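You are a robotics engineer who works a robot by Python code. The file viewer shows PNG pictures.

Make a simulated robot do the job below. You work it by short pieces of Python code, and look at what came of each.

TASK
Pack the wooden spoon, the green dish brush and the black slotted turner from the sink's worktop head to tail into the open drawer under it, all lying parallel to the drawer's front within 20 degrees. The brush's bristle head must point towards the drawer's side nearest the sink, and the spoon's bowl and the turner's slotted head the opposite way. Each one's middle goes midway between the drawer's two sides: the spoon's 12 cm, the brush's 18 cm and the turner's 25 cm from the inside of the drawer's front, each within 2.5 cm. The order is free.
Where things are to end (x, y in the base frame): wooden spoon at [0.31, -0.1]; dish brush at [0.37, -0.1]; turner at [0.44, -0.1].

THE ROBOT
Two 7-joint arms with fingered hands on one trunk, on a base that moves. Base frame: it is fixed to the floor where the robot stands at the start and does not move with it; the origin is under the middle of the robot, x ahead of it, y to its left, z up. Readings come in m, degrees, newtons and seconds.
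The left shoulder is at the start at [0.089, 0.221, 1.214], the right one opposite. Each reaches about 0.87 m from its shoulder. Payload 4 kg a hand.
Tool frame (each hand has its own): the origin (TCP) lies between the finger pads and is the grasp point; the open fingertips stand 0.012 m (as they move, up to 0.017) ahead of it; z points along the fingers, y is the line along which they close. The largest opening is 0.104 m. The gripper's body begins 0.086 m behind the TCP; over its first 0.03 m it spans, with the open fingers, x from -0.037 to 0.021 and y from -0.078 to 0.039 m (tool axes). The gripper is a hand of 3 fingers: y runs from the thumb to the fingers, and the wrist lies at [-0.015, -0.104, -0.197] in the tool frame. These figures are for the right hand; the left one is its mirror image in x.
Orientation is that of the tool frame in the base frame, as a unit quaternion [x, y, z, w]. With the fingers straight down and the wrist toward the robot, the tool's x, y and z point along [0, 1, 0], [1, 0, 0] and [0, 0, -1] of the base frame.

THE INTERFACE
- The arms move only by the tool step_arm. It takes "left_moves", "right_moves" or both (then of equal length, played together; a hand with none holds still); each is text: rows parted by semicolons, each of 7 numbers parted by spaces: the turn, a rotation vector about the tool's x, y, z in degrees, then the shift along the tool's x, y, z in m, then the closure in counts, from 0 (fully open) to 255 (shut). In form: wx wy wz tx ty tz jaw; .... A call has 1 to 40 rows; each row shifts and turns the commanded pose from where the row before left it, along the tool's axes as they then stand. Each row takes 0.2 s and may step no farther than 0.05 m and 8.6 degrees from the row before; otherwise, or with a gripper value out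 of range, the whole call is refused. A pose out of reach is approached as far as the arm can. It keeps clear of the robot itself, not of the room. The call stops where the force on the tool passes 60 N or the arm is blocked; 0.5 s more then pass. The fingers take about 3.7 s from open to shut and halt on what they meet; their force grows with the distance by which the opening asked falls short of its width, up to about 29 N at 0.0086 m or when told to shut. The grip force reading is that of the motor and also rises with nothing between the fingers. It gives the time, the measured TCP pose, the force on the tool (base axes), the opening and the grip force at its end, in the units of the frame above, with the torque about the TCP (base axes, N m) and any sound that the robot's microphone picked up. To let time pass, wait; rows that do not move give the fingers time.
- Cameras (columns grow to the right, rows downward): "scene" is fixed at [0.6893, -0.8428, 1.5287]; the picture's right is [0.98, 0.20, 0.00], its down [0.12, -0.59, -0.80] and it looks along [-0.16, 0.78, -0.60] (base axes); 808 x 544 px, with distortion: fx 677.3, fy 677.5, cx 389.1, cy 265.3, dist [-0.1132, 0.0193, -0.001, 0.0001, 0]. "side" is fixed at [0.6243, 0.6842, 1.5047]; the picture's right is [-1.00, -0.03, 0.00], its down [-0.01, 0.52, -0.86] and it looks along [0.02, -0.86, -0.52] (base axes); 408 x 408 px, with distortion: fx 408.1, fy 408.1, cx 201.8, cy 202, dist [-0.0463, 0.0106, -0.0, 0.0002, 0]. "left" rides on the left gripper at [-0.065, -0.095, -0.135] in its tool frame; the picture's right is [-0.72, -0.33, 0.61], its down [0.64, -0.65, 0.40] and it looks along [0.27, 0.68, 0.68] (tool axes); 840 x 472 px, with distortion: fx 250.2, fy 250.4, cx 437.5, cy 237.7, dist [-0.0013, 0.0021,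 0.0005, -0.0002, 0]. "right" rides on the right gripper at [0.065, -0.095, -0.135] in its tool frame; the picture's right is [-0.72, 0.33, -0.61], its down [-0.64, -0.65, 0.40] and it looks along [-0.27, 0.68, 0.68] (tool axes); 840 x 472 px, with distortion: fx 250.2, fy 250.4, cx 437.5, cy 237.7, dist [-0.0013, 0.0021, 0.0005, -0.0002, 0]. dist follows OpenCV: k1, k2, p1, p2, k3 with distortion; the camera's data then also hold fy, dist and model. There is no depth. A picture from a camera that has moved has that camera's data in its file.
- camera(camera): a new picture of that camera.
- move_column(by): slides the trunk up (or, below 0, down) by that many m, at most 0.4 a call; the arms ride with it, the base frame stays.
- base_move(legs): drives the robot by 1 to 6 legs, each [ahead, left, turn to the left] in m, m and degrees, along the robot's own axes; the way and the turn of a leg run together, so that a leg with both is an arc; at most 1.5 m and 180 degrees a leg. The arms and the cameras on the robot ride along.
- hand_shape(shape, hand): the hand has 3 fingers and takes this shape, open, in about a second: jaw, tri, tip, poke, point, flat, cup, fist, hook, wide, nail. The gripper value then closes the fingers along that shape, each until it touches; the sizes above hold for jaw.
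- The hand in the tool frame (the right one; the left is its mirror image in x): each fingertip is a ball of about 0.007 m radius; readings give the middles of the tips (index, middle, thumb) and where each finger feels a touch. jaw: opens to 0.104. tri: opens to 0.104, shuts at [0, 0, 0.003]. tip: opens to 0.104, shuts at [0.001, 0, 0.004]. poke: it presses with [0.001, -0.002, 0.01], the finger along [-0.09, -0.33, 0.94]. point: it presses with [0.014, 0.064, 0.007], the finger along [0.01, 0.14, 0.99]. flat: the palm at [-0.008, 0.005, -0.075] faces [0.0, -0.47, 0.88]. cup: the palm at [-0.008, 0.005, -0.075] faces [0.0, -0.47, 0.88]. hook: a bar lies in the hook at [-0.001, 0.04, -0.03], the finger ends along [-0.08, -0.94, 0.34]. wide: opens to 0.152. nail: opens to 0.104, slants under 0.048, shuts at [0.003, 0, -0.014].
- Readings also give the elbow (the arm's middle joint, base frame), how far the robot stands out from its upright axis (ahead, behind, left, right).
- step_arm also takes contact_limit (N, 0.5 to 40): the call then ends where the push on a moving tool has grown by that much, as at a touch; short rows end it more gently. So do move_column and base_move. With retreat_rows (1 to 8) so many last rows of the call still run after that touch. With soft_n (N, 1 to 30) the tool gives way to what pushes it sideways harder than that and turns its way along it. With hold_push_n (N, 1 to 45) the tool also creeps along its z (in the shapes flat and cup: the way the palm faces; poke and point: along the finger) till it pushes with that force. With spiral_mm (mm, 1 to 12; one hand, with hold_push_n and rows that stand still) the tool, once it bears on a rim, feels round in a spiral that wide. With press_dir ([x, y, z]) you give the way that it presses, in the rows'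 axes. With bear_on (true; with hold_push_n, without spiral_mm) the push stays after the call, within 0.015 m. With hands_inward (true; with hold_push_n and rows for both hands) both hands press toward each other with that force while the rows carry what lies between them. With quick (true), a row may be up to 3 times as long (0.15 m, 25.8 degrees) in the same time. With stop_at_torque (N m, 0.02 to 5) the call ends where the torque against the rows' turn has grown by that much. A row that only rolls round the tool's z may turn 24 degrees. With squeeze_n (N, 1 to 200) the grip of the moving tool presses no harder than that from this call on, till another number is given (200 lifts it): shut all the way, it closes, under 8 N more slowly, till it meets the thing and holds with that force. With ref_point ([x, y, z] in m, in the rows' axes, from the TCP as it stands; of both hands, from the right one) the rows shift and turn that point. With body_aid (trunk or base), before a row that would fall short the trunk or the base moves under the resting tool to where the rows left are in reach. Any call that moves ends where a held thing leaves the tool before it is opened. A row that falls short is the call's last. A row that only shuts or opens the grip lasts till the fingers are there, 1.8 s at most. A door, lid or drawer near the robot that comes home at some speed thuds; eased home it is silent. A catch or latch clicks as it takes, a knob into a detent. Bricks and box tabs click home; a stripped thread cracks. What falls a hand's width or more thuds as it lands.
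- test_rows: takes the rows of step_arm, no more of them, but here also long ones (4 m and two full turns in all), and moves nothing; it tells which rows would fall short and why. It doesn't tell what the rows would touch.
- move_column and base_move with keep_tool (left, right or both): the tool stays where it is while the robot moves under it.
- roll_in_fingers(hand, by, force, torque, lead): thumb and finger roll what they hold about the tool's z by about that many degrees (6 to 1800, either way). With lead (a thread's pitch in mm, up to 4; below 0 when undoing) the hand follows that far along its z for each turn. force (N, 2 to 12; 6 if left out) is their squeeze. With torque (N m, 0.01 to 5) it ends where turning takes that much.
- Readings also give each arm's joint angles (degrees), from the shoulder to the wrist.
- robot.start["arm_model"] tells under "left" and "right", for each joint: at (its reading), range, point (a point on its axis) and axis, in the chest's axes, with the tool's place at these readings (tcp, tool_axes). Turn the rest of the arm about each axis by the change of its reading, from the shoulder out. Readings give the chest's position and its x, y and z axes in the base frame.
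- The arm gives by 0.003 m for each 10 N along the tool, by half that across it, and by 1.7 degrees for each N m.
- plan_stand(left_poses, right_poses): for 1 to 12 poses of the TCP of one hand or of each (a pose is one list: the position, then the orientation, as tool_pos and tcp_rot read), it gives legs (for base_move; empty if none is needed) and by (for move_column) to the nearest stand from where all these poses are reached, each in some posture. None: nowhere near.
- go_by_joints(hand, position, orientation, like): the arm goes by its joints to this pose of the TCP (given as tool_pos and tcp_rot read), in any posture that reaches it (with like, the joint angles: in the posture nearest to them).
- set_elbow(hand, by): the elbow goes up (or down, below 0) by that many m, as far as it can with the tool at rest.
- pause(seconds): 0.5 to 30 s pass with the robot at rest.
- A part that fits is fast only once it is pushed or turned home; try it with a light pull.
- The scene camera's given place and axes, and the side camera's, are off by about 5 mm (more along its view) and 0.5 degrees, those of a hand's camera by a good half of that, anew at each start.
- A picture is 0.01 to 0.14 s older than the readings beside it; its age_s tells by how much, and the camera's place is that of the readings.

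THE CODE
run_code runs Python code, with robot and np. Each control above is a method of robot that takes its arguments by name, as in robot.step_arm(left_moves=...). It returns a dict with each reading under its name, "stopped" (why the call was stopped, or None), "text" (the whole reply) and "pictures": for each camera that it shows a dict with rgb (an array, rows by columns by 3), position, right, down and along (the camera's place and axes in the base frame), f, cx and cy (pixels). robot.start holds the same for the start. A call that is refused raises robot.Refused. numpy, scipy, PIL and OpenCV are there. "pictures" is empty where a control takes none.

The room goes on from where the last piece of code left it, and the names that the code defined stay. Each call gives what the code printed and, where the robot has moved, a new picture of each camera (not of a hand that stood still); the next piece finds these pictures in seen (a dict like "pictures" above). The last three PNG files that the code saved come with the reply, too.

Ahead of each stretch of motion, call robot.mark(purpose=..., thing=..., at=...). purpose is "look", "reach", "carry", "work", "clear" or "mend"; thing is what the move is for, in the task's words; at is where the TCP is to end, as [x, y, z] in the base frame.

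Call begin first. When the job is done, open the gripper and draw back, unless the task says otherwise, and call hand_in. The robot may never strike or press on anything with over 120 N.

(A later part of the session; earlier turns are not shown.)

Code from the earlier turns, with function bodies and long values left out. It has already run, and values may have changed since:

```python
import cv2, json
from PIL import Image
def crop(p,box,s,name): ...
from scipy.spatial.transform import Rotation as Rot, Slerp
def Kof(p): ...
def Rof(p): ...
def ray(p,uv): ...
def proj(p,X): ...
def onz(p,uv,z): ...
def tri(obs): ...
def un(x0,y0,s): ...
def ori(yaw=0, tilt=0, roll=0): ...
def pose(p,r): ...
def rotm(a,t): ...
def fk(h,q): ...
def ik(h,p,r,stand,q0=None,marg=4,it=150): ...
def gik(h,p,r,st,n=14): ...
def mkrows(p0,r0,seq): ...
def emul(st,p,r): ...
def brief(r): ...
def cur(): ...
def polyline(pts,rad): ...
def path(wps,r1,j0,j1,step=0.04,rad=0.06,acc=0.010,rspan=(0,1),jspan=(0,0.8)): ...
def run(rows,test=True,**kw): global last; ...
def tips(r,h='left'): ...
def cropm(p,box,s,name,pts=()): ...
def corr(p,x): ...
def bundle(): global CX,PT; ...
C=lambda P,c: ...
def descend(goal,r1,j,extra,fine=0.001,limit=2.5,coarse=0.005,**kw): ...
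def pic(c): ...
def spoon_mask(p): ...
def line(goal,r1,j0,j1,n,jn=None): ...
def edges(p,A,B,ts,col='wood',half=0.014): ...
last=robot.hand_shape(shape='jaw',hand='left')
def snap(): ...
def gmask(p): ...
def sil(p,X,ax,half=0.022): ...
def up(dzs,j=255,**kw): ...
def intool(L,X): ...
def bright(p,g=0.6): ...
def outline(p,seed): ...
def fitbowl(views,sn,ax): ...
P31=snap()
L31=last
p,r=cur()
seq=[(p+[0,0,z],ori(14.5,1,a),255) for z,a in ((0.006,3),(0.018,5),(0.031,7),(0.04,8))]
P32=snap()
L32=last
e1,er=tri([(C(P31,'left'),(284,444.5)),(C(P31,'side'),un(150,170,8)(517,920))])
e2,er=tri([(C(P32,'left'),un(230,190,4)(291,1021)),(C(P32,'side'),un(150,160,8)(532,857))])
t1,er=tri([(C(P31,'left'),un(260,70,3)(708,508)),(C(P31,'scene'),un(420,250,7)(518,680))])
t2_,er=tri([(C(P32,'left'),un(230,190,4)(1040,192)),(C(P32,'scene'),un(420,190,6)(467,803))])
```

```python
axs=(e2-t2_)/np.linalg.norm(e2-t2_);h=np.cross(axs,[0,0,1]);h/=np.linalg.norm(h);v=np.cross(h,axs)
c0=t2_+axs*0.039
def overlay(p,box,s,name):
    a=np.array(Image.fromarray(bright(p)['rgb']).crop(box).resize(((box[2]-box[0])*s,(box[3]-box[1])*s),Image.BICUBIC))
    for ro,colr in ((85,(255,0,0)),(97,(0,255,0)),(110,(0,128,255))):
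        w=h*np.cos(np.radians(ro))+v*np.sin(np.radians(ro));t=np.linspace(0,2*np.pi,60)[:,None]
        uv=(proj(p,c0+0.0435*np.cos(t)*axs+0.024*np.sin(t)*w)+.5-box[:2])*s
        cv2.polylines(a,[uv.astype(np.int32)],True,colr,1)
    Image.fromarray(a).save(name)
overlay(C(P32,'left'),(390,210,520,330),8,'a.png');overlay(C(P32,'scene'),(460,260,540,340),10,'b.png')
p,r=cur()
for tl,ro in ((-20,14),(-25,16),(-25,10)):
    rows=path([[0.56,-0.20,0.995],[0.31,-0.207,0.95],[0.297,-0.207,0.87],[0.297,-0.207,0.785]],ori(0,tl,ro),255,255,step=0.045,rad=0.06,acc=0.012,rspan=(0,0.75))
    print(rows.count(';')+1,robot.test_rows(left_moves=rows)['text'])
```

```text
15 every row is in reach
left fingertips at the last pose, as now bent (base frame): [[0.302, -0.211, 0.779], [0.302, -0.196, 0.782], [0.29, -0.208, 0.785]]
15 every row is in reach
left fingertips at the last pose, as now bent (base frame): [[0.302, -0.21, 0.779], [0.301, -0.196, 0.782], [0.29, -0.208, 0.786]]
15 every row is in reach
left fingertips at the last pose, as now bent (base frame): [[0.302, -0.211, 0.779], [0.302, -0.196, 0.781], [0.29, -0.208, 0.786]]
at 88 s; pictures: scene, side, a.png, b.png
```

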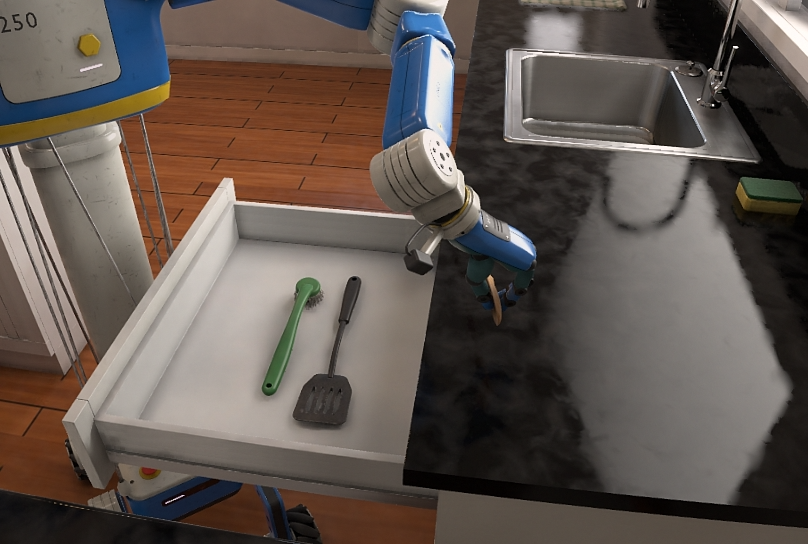

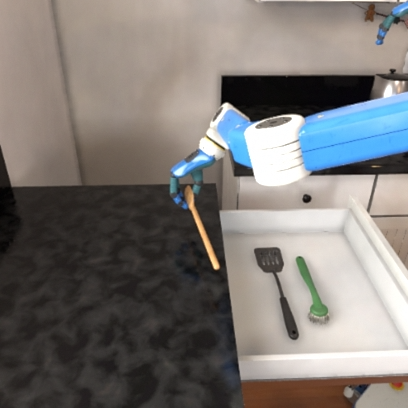

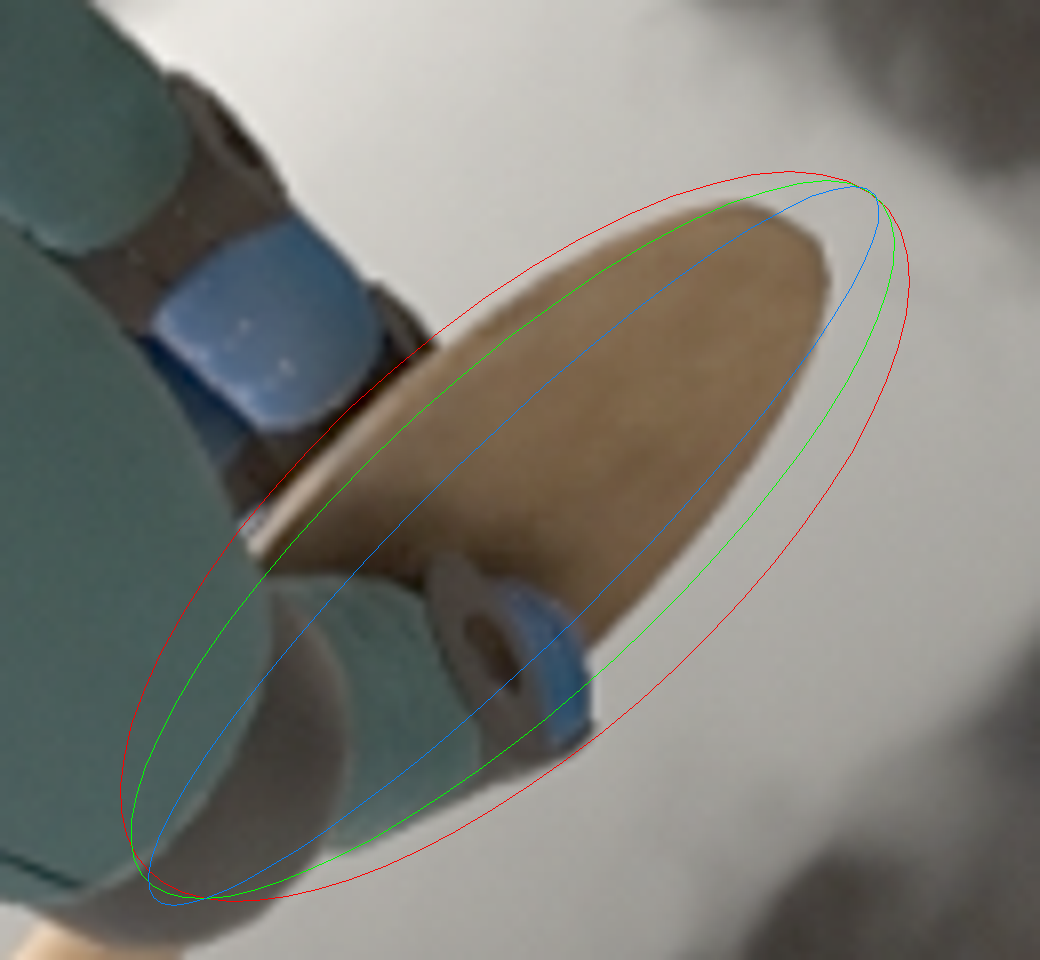

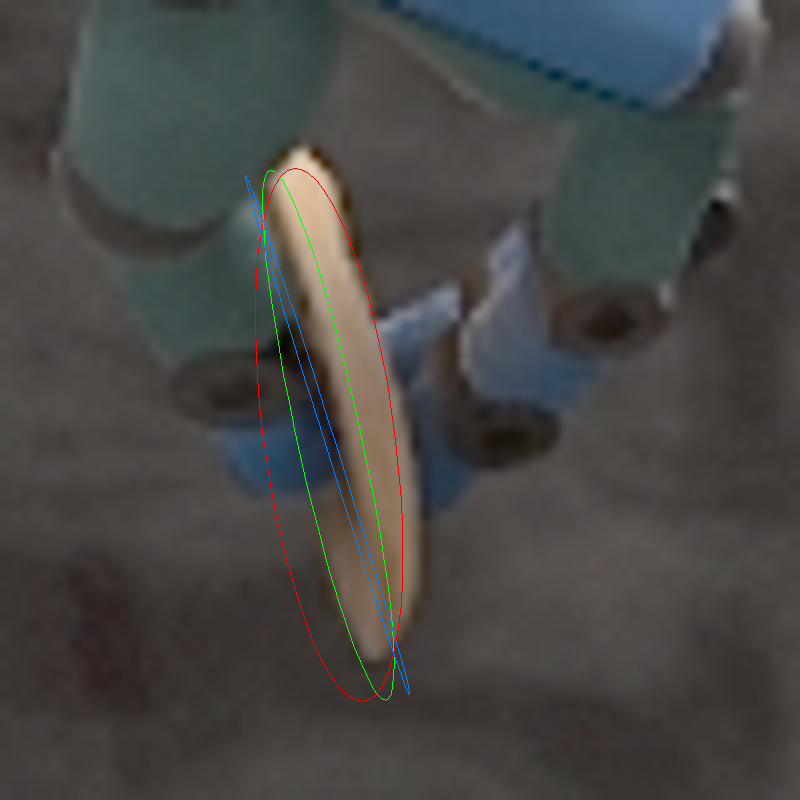

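```python
robot.mark(purpose='carry',thing='wooden spoon',at=[0.298,-0.204,0.785])
r=run(path([[0.56,-0.198,0.995],[0.31,-0.204,0.95],[0.298,-0.204,0.87],[0.298,-0.204,0.80]],ori(-8,-22,15),255,255,step=0.045,rad=0.06,acc=0.010,rspan=(0,0.72)))
P33=snap();L33=last
cropm(P33['scene'],(130,220,370,440),5,'b.png');cropm(P33['side'],(260,200,408,360),7,'c.png');cropm(P33['left'],(230,130,660,472),3,'a.png')
```

```text
{'stopped': None, 't': 92.7, 'left_tool_pos': [0.2982, -0.2062, 0.799], 'left_tcp_rot': [0.717, 0.658, -0.027, -0.227], 'left_ft_force': [-0.4, -0.1, 0.1], 'left_ft_torque': [0.02, -0.02, -0.02], 'left_opening': 0.0018, 'left_finger_force': 19.6, 'left_fingertips': [[-0.0049, 0.0049, 0.0032], [0.012, 0.0067, 0.0041], [0.0016, -0.0082, 0.0024]], 'left_joint angles': [51.1, 31.2, -91.4, 99.1, 48.1, -89.4, 124.4], 'left_elbow': [0.4512, -0.0161, 1.1517], 'robot x, y, heading': [-0.0118, 0.0033, -46.5], 'chest position': [-0.013, -0.0024, 1.3198]}
{'left_touch': [[-0.0051, 0.0023, 0.0016], [0.0124, 0.0017, 0.0032], [0.0015, -0.0033, 0.0022]], "left joints allow a turn about the tool's z of": [90.0, -80.0]}
at 93 s; pictures: scene, left, side, b.png, c.png, a.png
```

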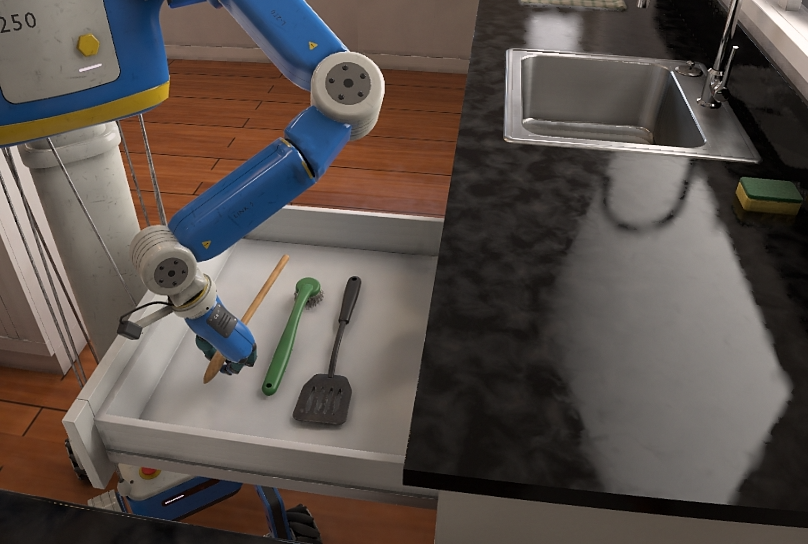

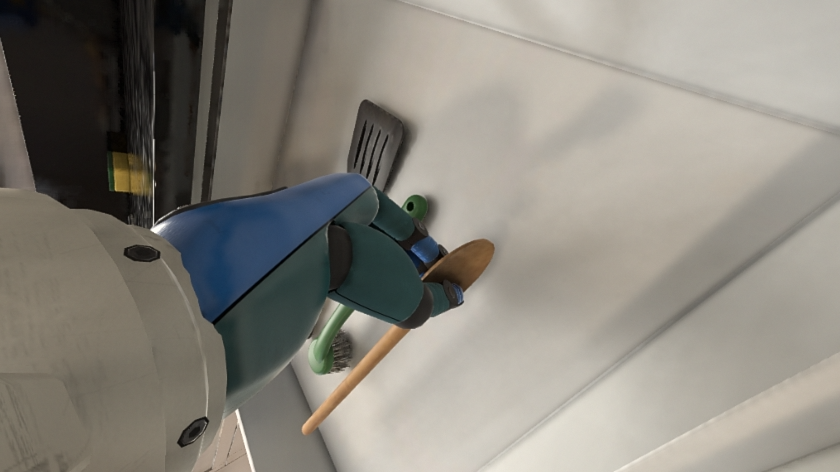

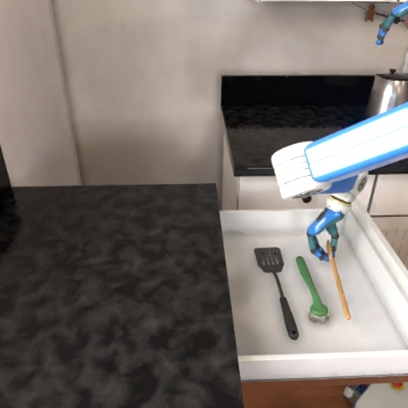

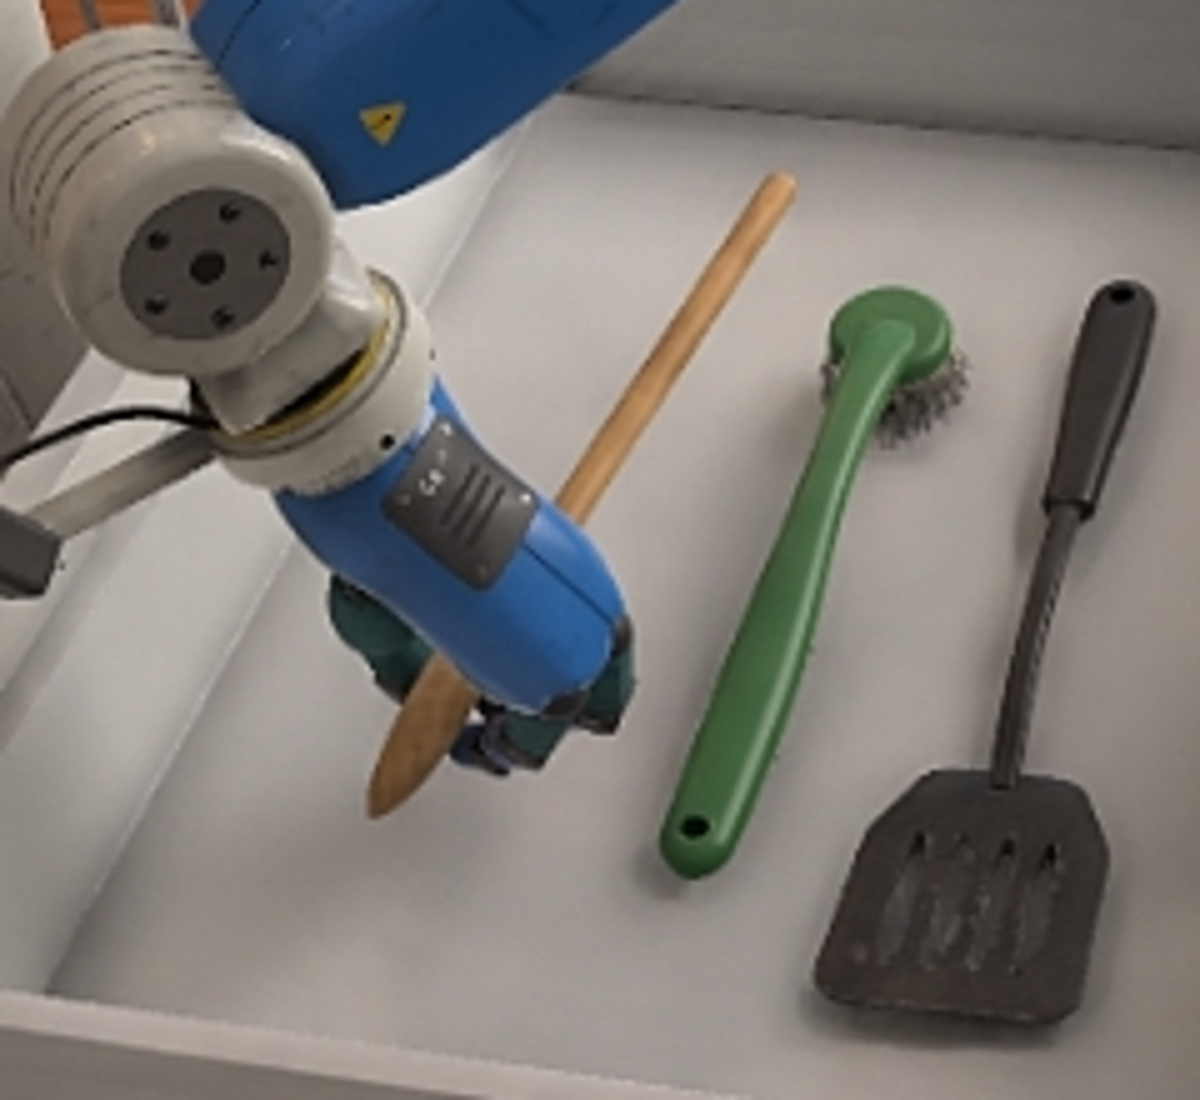

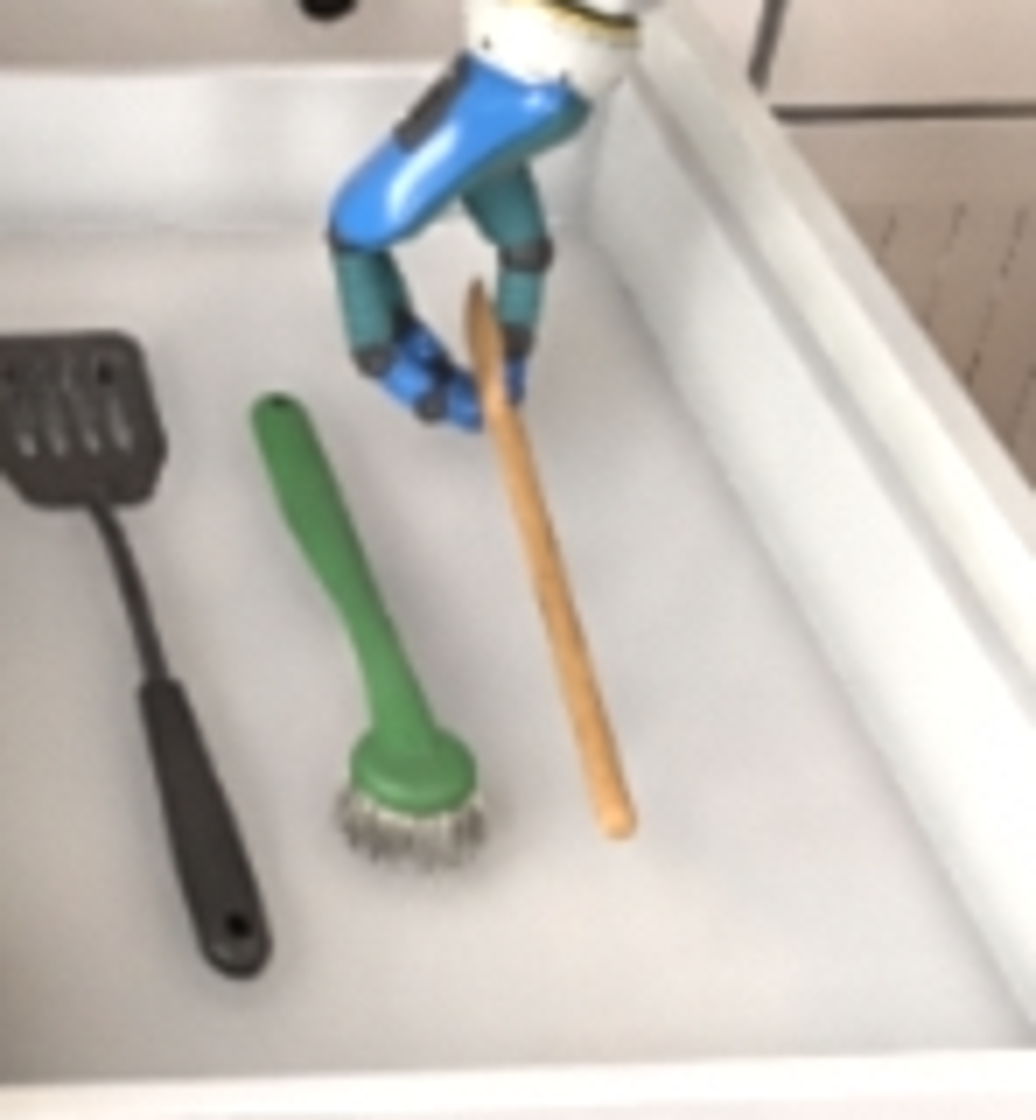

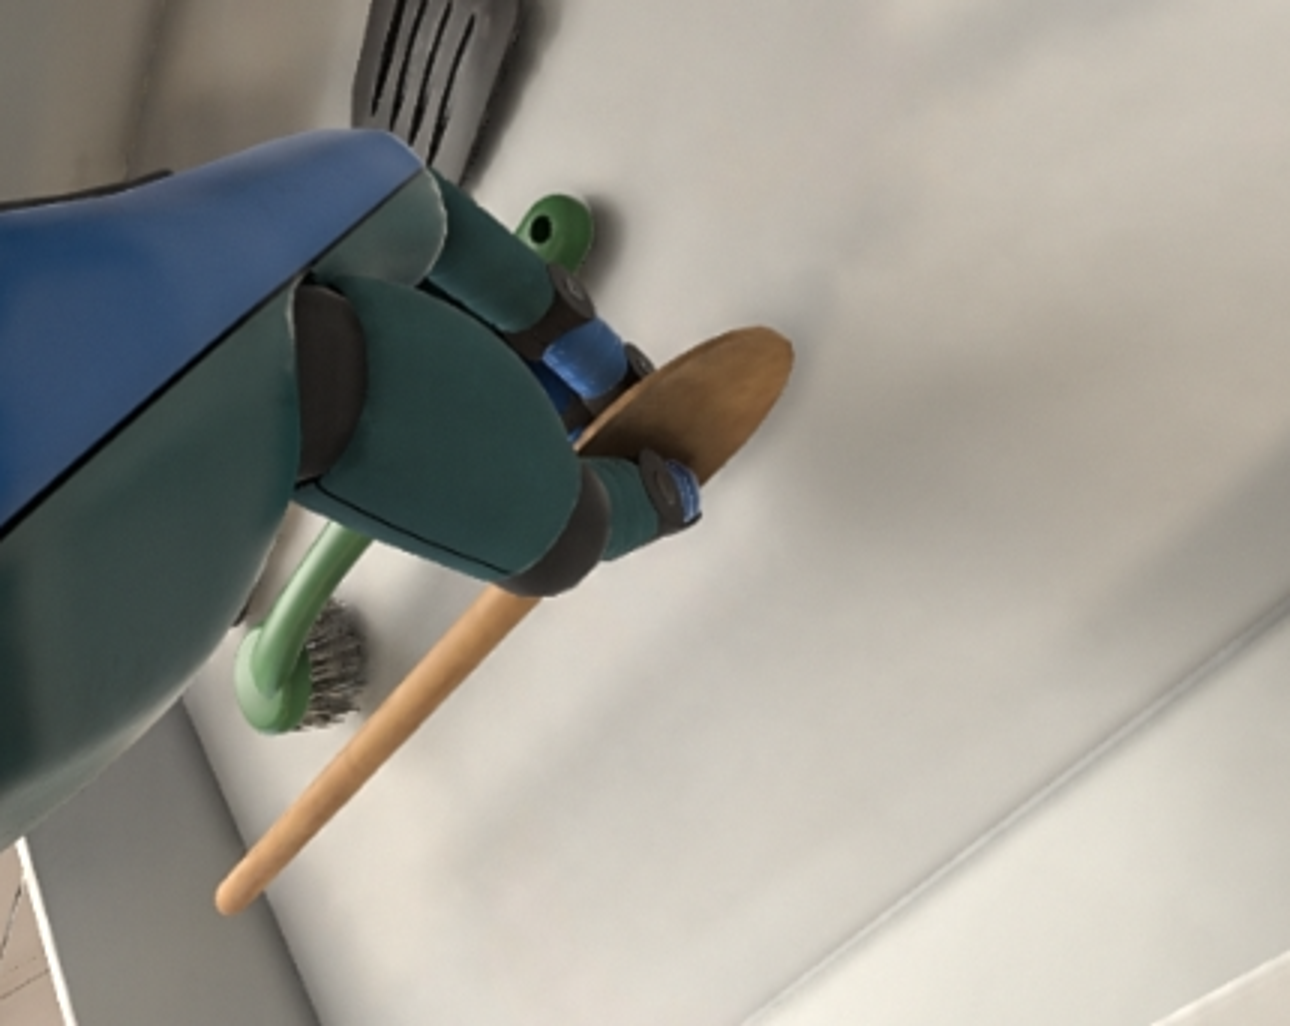

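```python
e3,er=tri([(C(P33,'left'),un(230,130,3)(233,897)),(C(P33,'side'),un(260,200,7)(617,819)),(C(P33,'scene'),un(130,220,5)(780,187))]);print(e3,er,intool(L33,e3))
p,r=cur();goal=np.array([0.299,-0.2045,0.789]);want=np.array([0.303,0.041,0.782])-goal;have=e3-p
axr=np.cross(have,want);ang=np.arctan2(np.linalg.norm(axr),have@want);r1=Rot.from_rotvec(axr/np.linalg.norm(axr)*ang)*r;print(np.degrees(ang))
run(line(goal,r1,255,255,5))
up([-0.0015]*8,contact_limit=2.0)
P34=snap();L34=last
cropm(P34['scene'],(130,220,370,440),5,'b.png');cropm(P34['side'],(260,200,408,360),7,'c.png');cropm(P34['left'],(230,130,660,472),3,'a.png')
```

```text
[0.31681961 0.03810361 0.82060186] [array([ 0.2, -1.9]), array([0.2, 0.2]), array([-0.6, -0.5])] [0.24175247 0.00213432 0.04526339]
7.497751225806792
{'stopped': None, 't': 94.2, 'left_tool_pos': [0.3011, -0.204, 0.7894], 'left_tcp_rot': [0.709, 0.677, -0.072, -0.184], 'left_ft_force': [-0.7, -0.3, -1.2], 'left_ft_torque': [-0.01, 0.01, -0.02], 'left_opening': 0.0018, 'left_finger_force': 20.2, 'left_fingertips': [[-0.0049, 0.0049, 0.0032], [0.012, 0.0067, 0.0041], [0.0016, -0.0082, 0.0024]], 'left_joint angles': [48.0, 34.4, -91.4, 102.7, 41.6, -85.3, 130.2], 'left_elbow': [0.456, 0.0091, 1.1432], 'robot x, y, heading': [-0.0118, 0.0033, -46.5], 'chest position': [-0.0128, -0.002, 1.3198]}
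{'left_touch': [[-0.005, 0.0012, 0.0016], [0.0122, 0.0018, 0.0029], [0.0013, -0.0038, 0.0022]], "left joints allow a turn about the tool's z of": [360.0, -70.0]}
{'stopped': "stopped in row 8 (left hand): the force on the tool changed by as much as was asked; the commanded pose now lies on the row's line, as far along as the tool got", 't': 96.2, 'left_tool_pos': [0.2997, -0.2038, 0.7817], 'left_tcp_rot': [0.709, 0.677, -0.072, -0.184], 'left_ft_force': [-0.4, -0.1, 1.2], 'left_ft_torque': [-0.03, -0.01, -0.02], 'left_opening': 0.0018, 'left_finger_force': 19.6, 'left_fingertips': [[-0.0049, 0.0049, 0.0032], [0.012, 0.0067, 0.0041], [0.0016, -0.0082, 0.0024]], 'left_joint angles': [47.5, 33.9, -91.6, 101.3, 41.0, -84.5, 129.8], 'left_elbow': [0.4557, 0.0048, 1.1416], 'robot x, y, heading': [-0.0118, 0.0033, -46.5], 'chest position': [-0.013, -0.002, 1.3198]}
{'left_touch': [[-0.0052, 0.0021, 0.003], [0.0119, 0.0013, 0.0036], [0.001, -0.0031, 0.0018]], "left joints allow a turn about the tool's z of": [360.0, -80.0], 'stopped in row 8 (left hand)': "the force on the tool changed by as much as was asked; the commanded pose now lies on the row's line, as far along as the tool got"}
at 96 s; pictures: scene, left, side, b.png, c.png, a.png
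```

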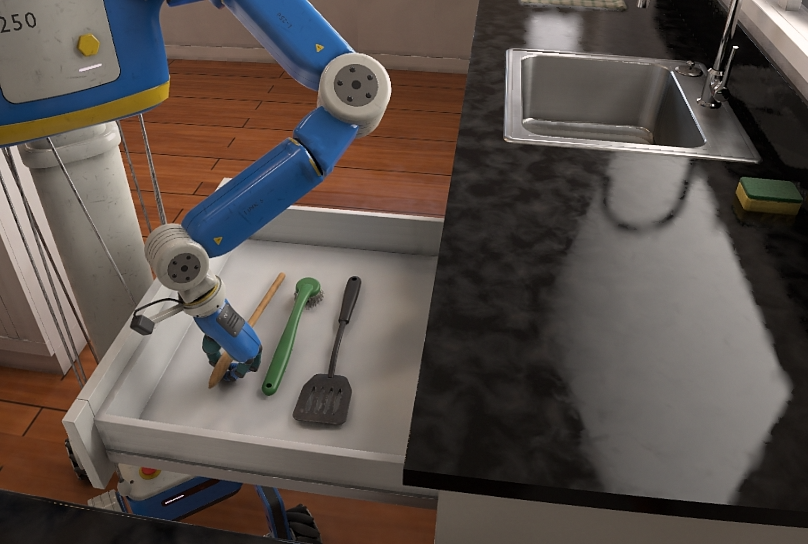

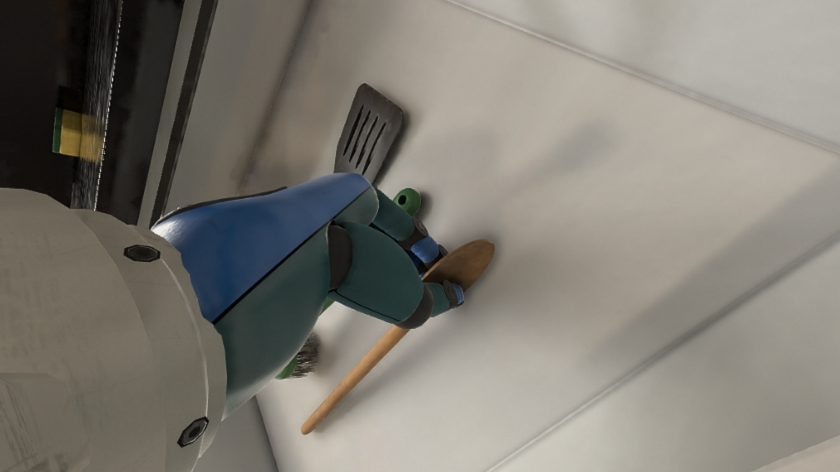

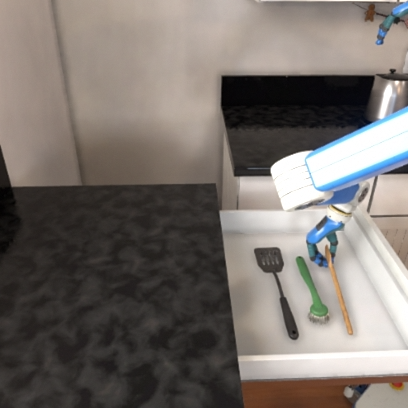

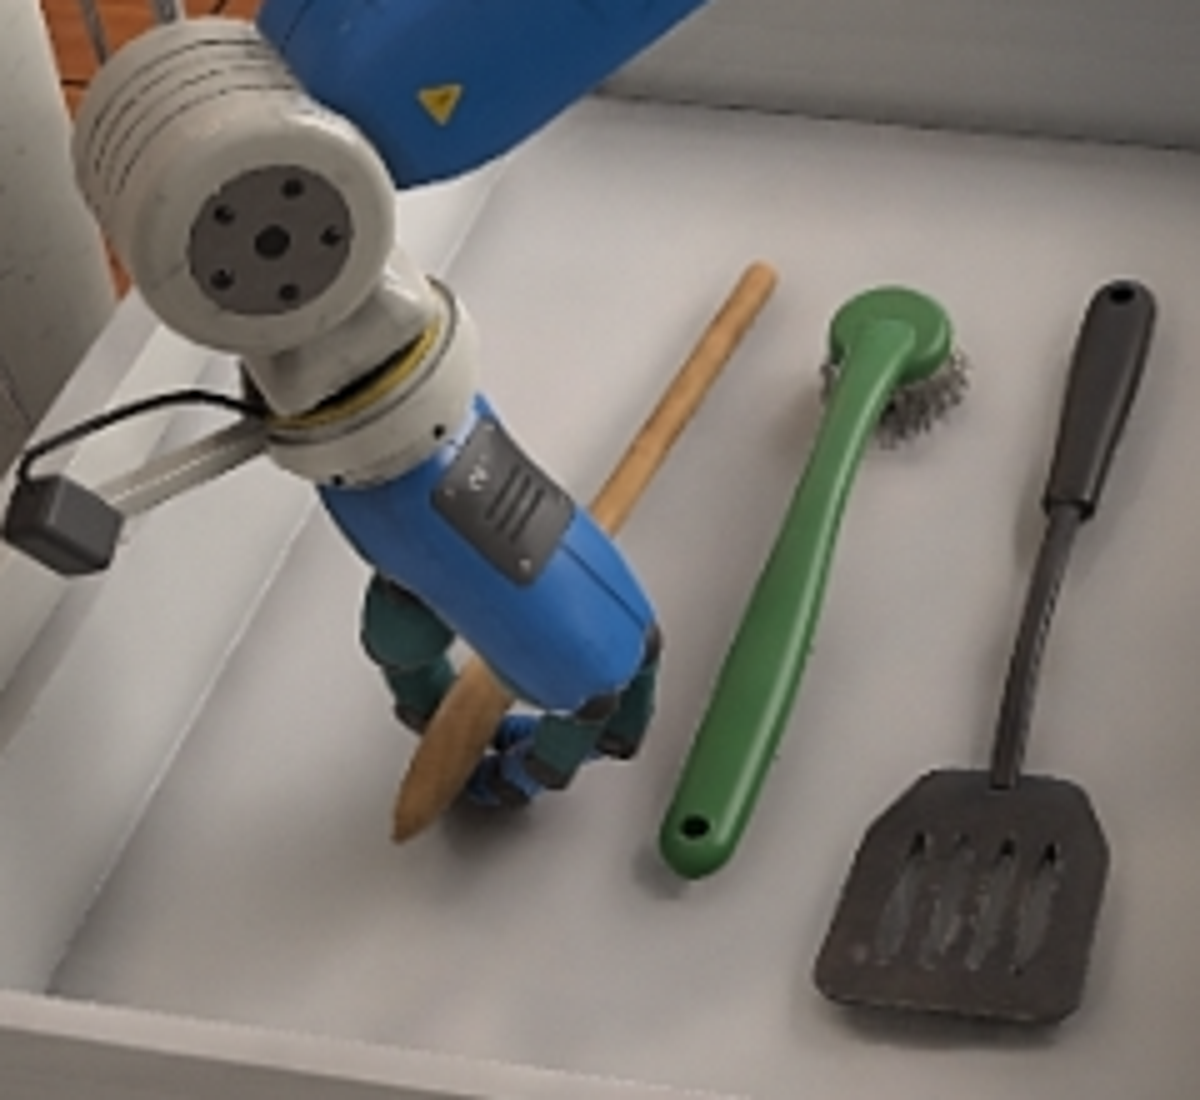

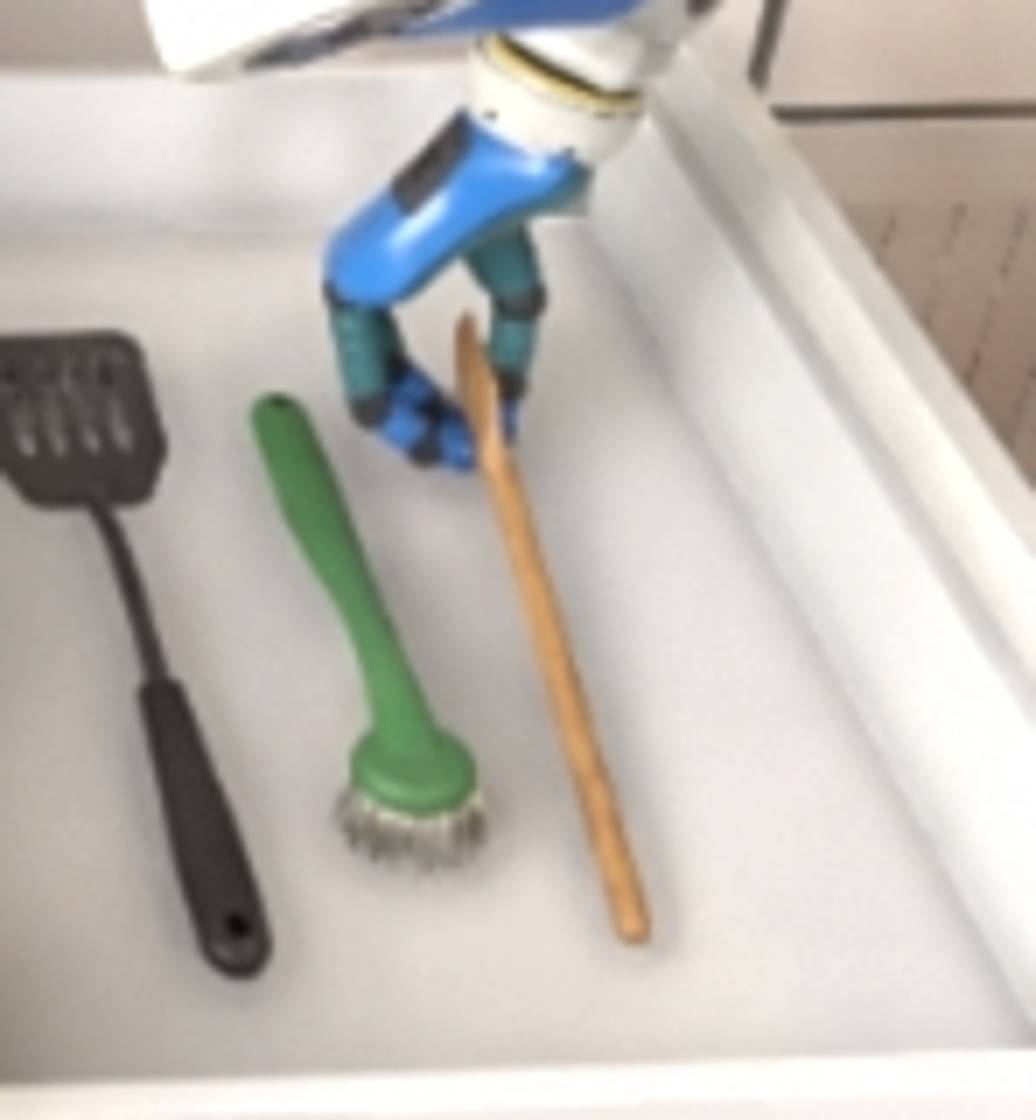

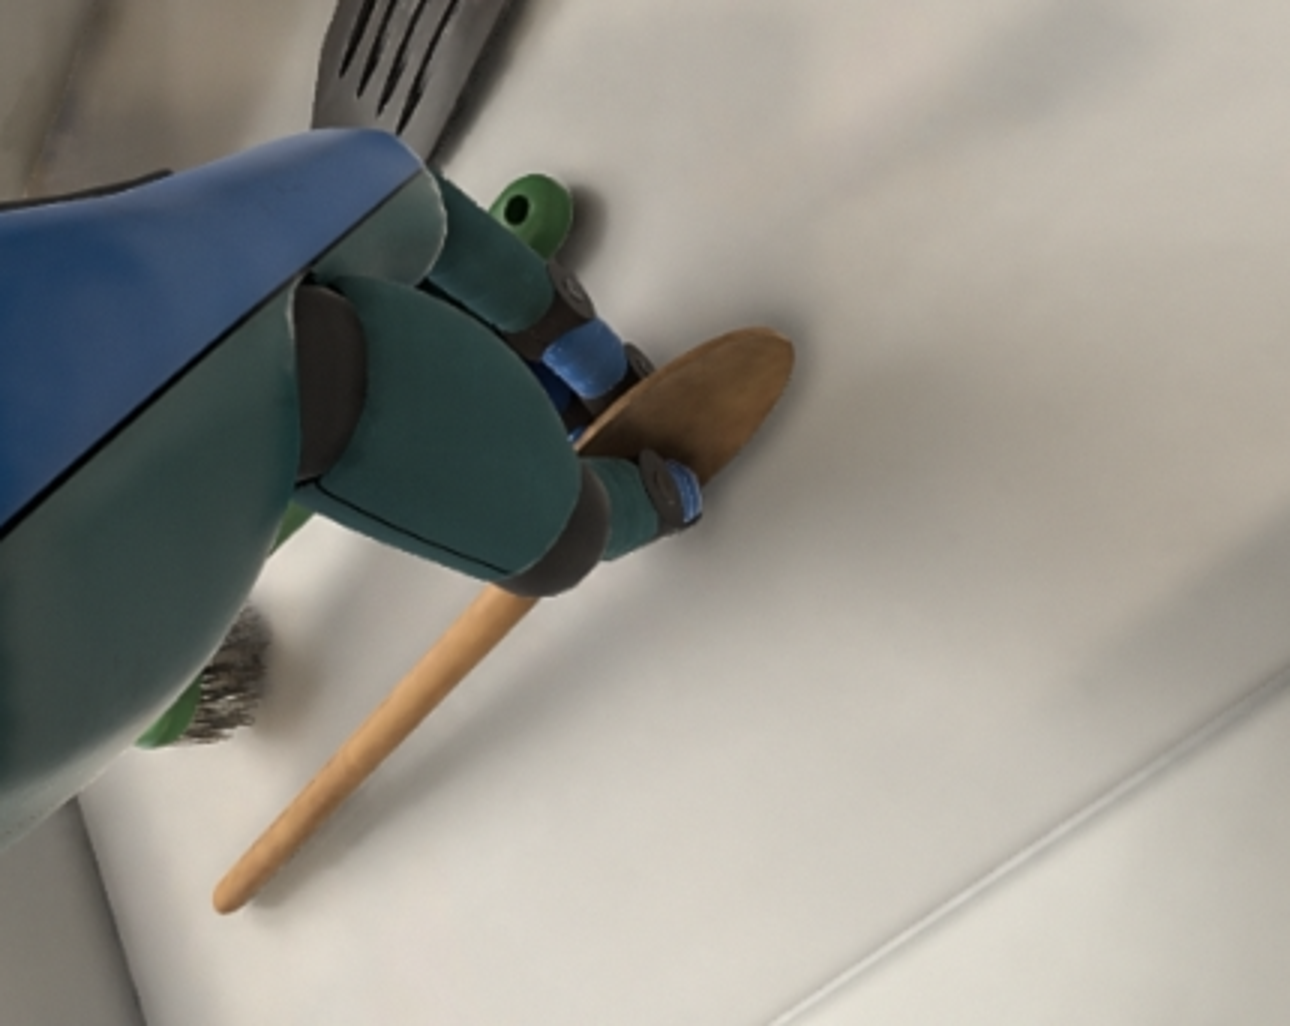

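```python
robot.mark(purpose='clear',thing='wooden spoon',at=[0.305,-0.204,0.90])
p,r=cur();seq=[];n=12
for i in range(1,n+1):
    s=i/n;t=max(0,(i-2)/(n-2));j=245-150*s
    ri=Rot.from_euler('y',-16*t,degrees=True)*r
    tipz=ri.apply([-0.006,0.0072+0.052*(1-j/255),0.004])[2]
    seq.append(([p[0]+0.003*s,p[1],max(p[2]+0.001,0.778-tipz)],ri,j))
print([round(s[0][2],4) for s in seq])
run(mkrows(p,r,seq))
P35=snap();L35=last
cropm(P35['scene'],(130,220,370,440),5,'b.png');cropm(P35['side'],(260,200,408,360),7,'c.png');cropm(P35['left'],(230,130,660,472),3,'a.png')
```

```text
[np.float64(0.7868), np.float64(0.7877), np.float64(0.7882), np.float64(0.7886), np.float64(0.7888), np.float64(0.7889), np.float64(0.7889), np.float64(0.7887), np.float64(0.7883), np.float64(0.7878), np.float64(0.7872), np.float64(0.7864)]
{'stopped': None, 't': 99.5, 'left_tool_pos': [0.302, -0.2035, 0.7865], 'left_tcp_rot': [0.712, 0.696, 0.027, -0.089], 'left_ft_force': [0.4, -1.1, -0.4], 'left_ft_torque': [-0.01, 0.0, 0.03], 'left_opening': 0.0643, 'left_finger_force': 0.0, 'left_fingertips': [[-0.0056, 0.0385, 0.004], [0.011, 0.0396, 0.0039], [0.0004, -0.0398, 0.0025]], 'left_joint angles': [48.2, 26.5, -96.6, 100.3, 31.7, -99.0, 139.2], 'left_elbow': [0.4321, -0.0221, 1.1267], 'robot x, y, heading': [-0.0118, 0.0033, -46.5], 'chest position': [-0.0134, -0.0025, 1.3198]}
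{"left joints allow a turn about the tool's z of": [360.0, -50.0]}
at 100 s; pictures: scene, left, side, b.png, c.png, a.png
```

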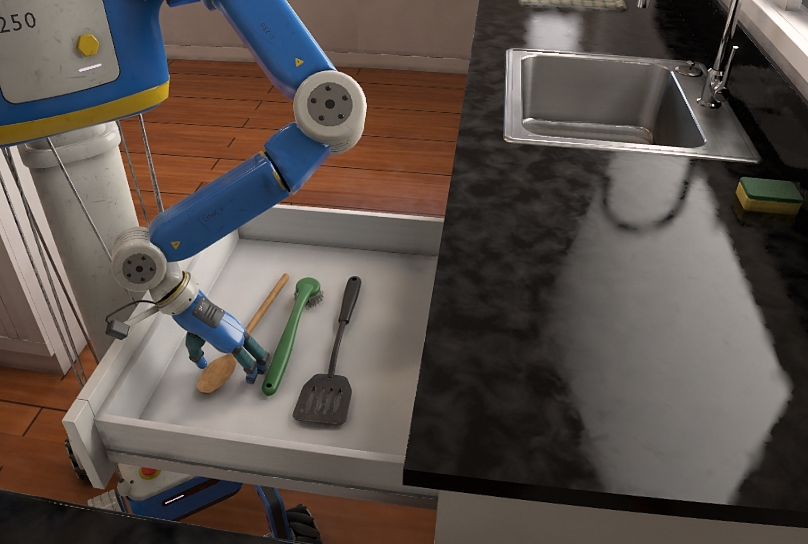

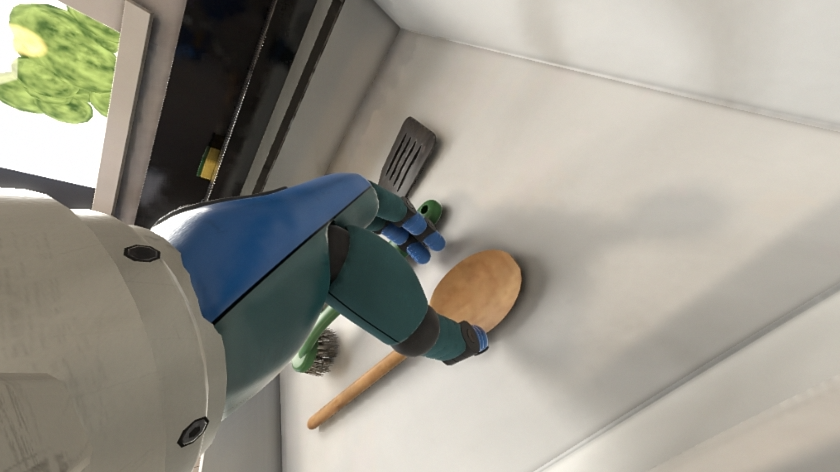

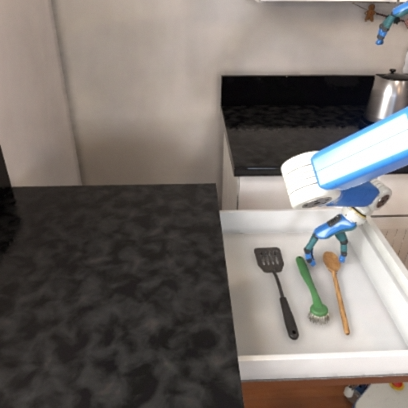

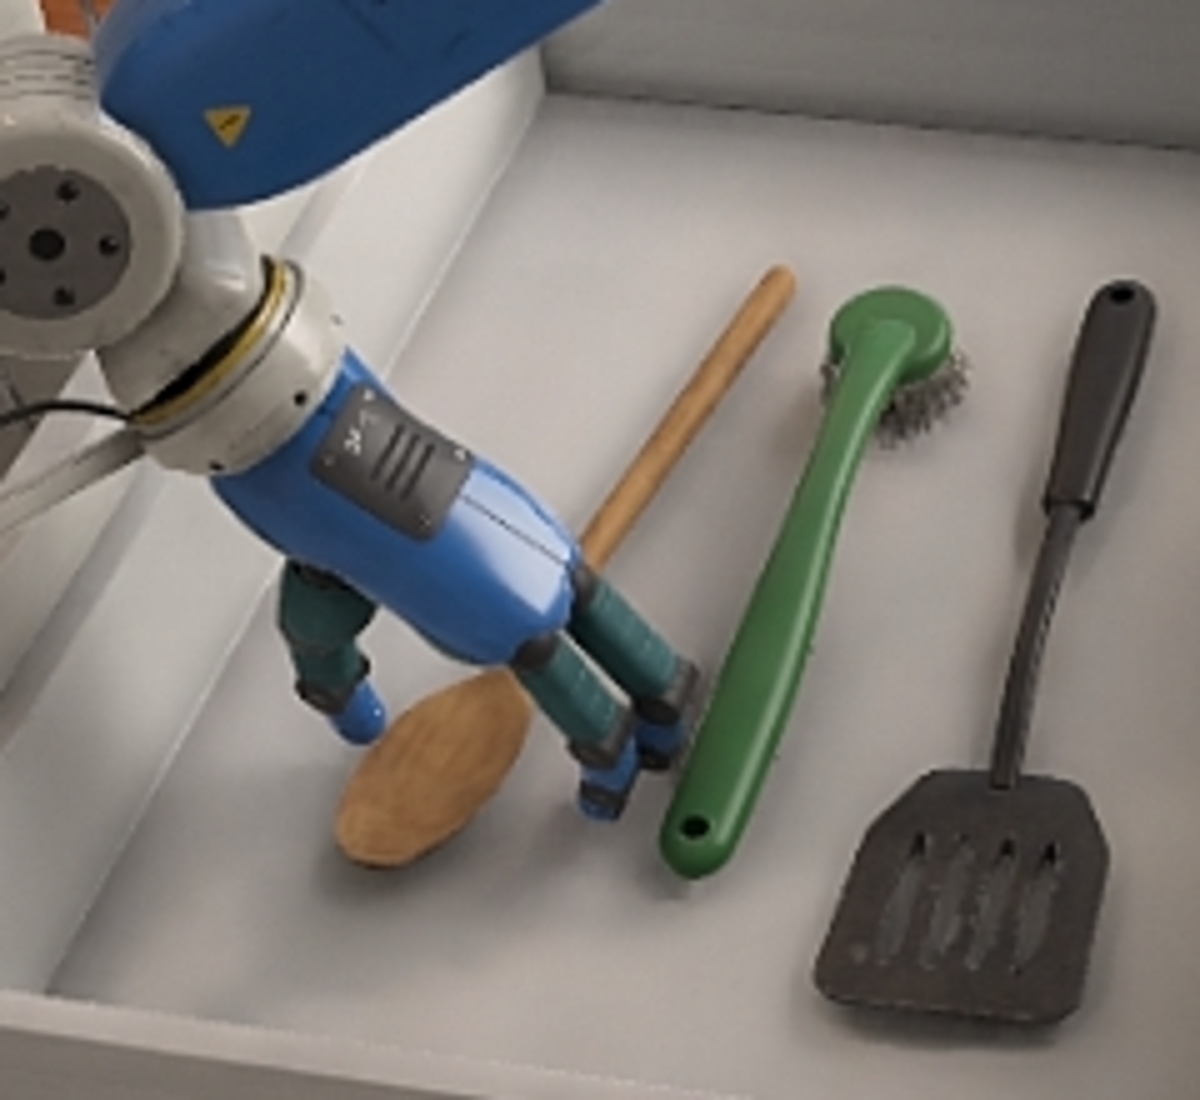

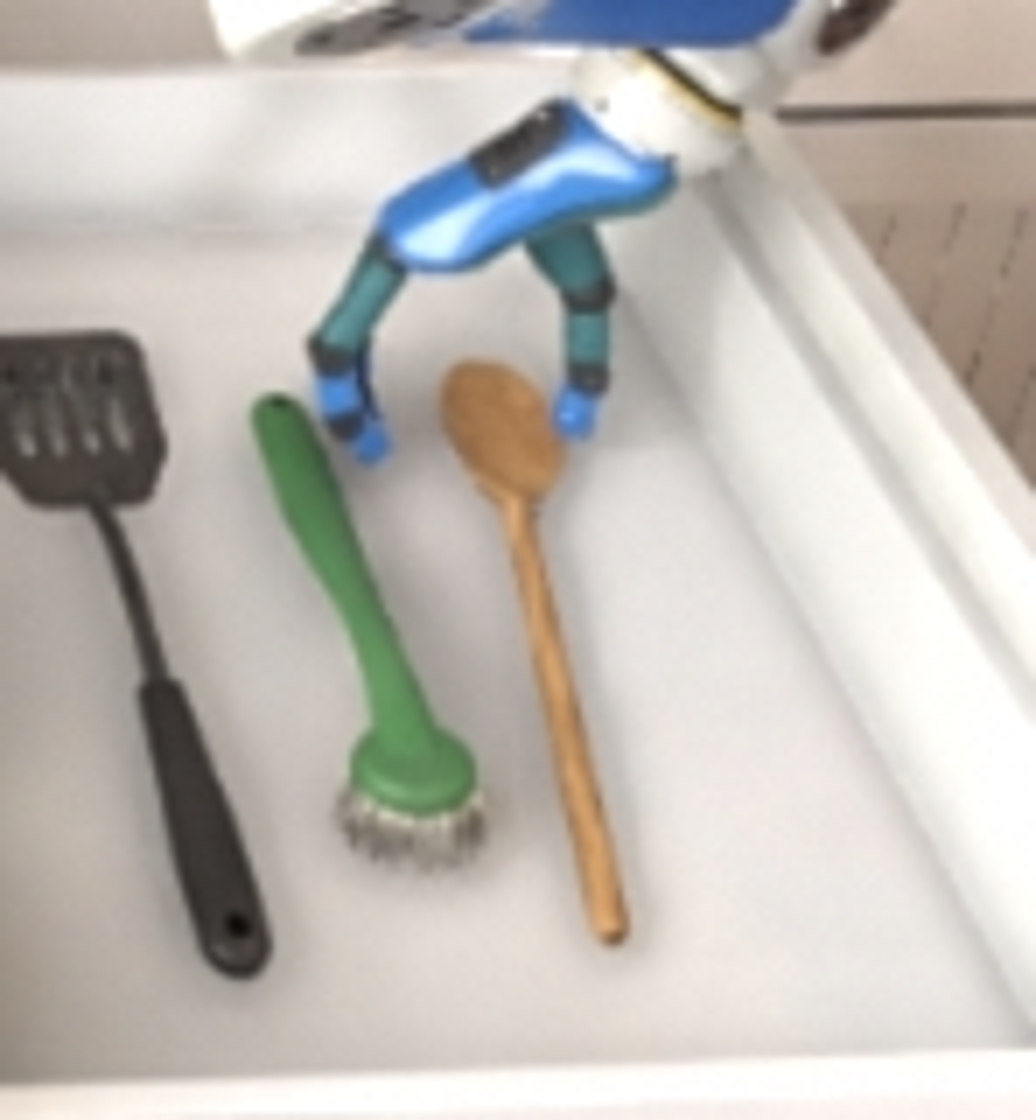

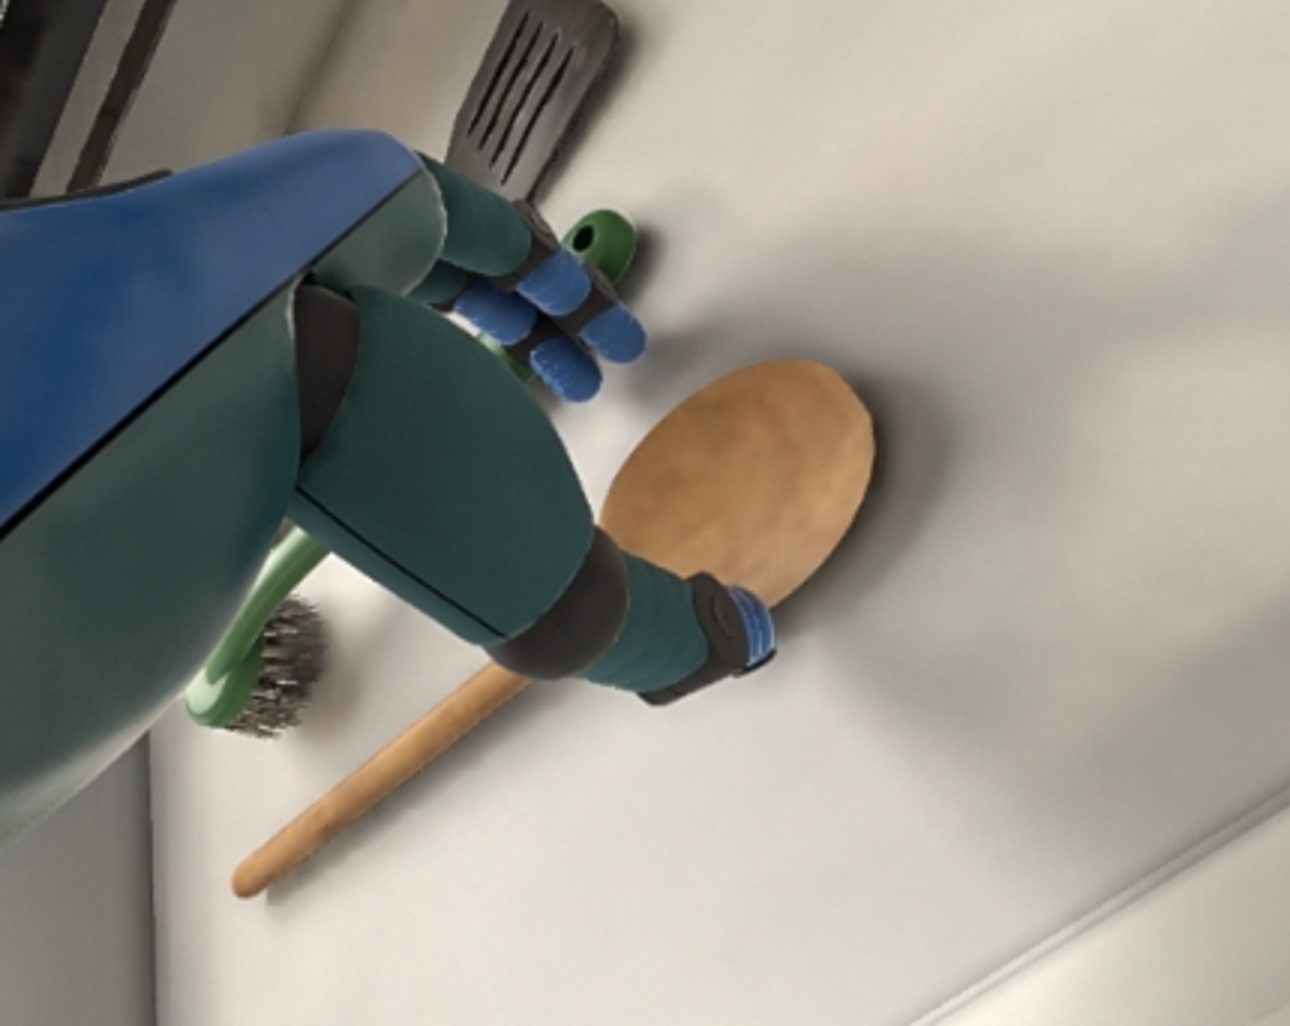

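```python
print(cur())
try:
    L=C(P35,'left');S=C(P35,'scene');D=C(P35,'side')
    a=tri([(L,un(230,130,3)(249,879)),(S,un(130,220,5)(779,281)),(D,un(260,200,7)(609,925))])
    b=tri([(L,un(230,130,3)(851,388)),(S,un(130,220,5)(378,866)),(D,un(260,200,7)(478,361))])
    print(a,b)
except Exception as e:
    print('err',e)
```

```text
(array([ 0.302 , -0.2035,  0.7865]), Rotation.from_matrix(array([[ 0.0297197 ,  0.99590004, -0.08543915],
                            [ 0.98628814, -0.01533585,  0.16431836],
                            [ 0.16233438, -0.08915111, -0.98270017]])))
(array([0.31124656, 0.04126487, 0.77476543]), [array([-0.1, -1.6]), array([-0.5, -0.1]), array([0.3, 0.3])]) (array([ 0.28673517, -0.24951229,  0.77832789]), [array([-0.2, -3.2]), array([-1. , -0.7]), array([0. , 0.6])])
at 100 s; pictures: none, as the robot has not moved
```

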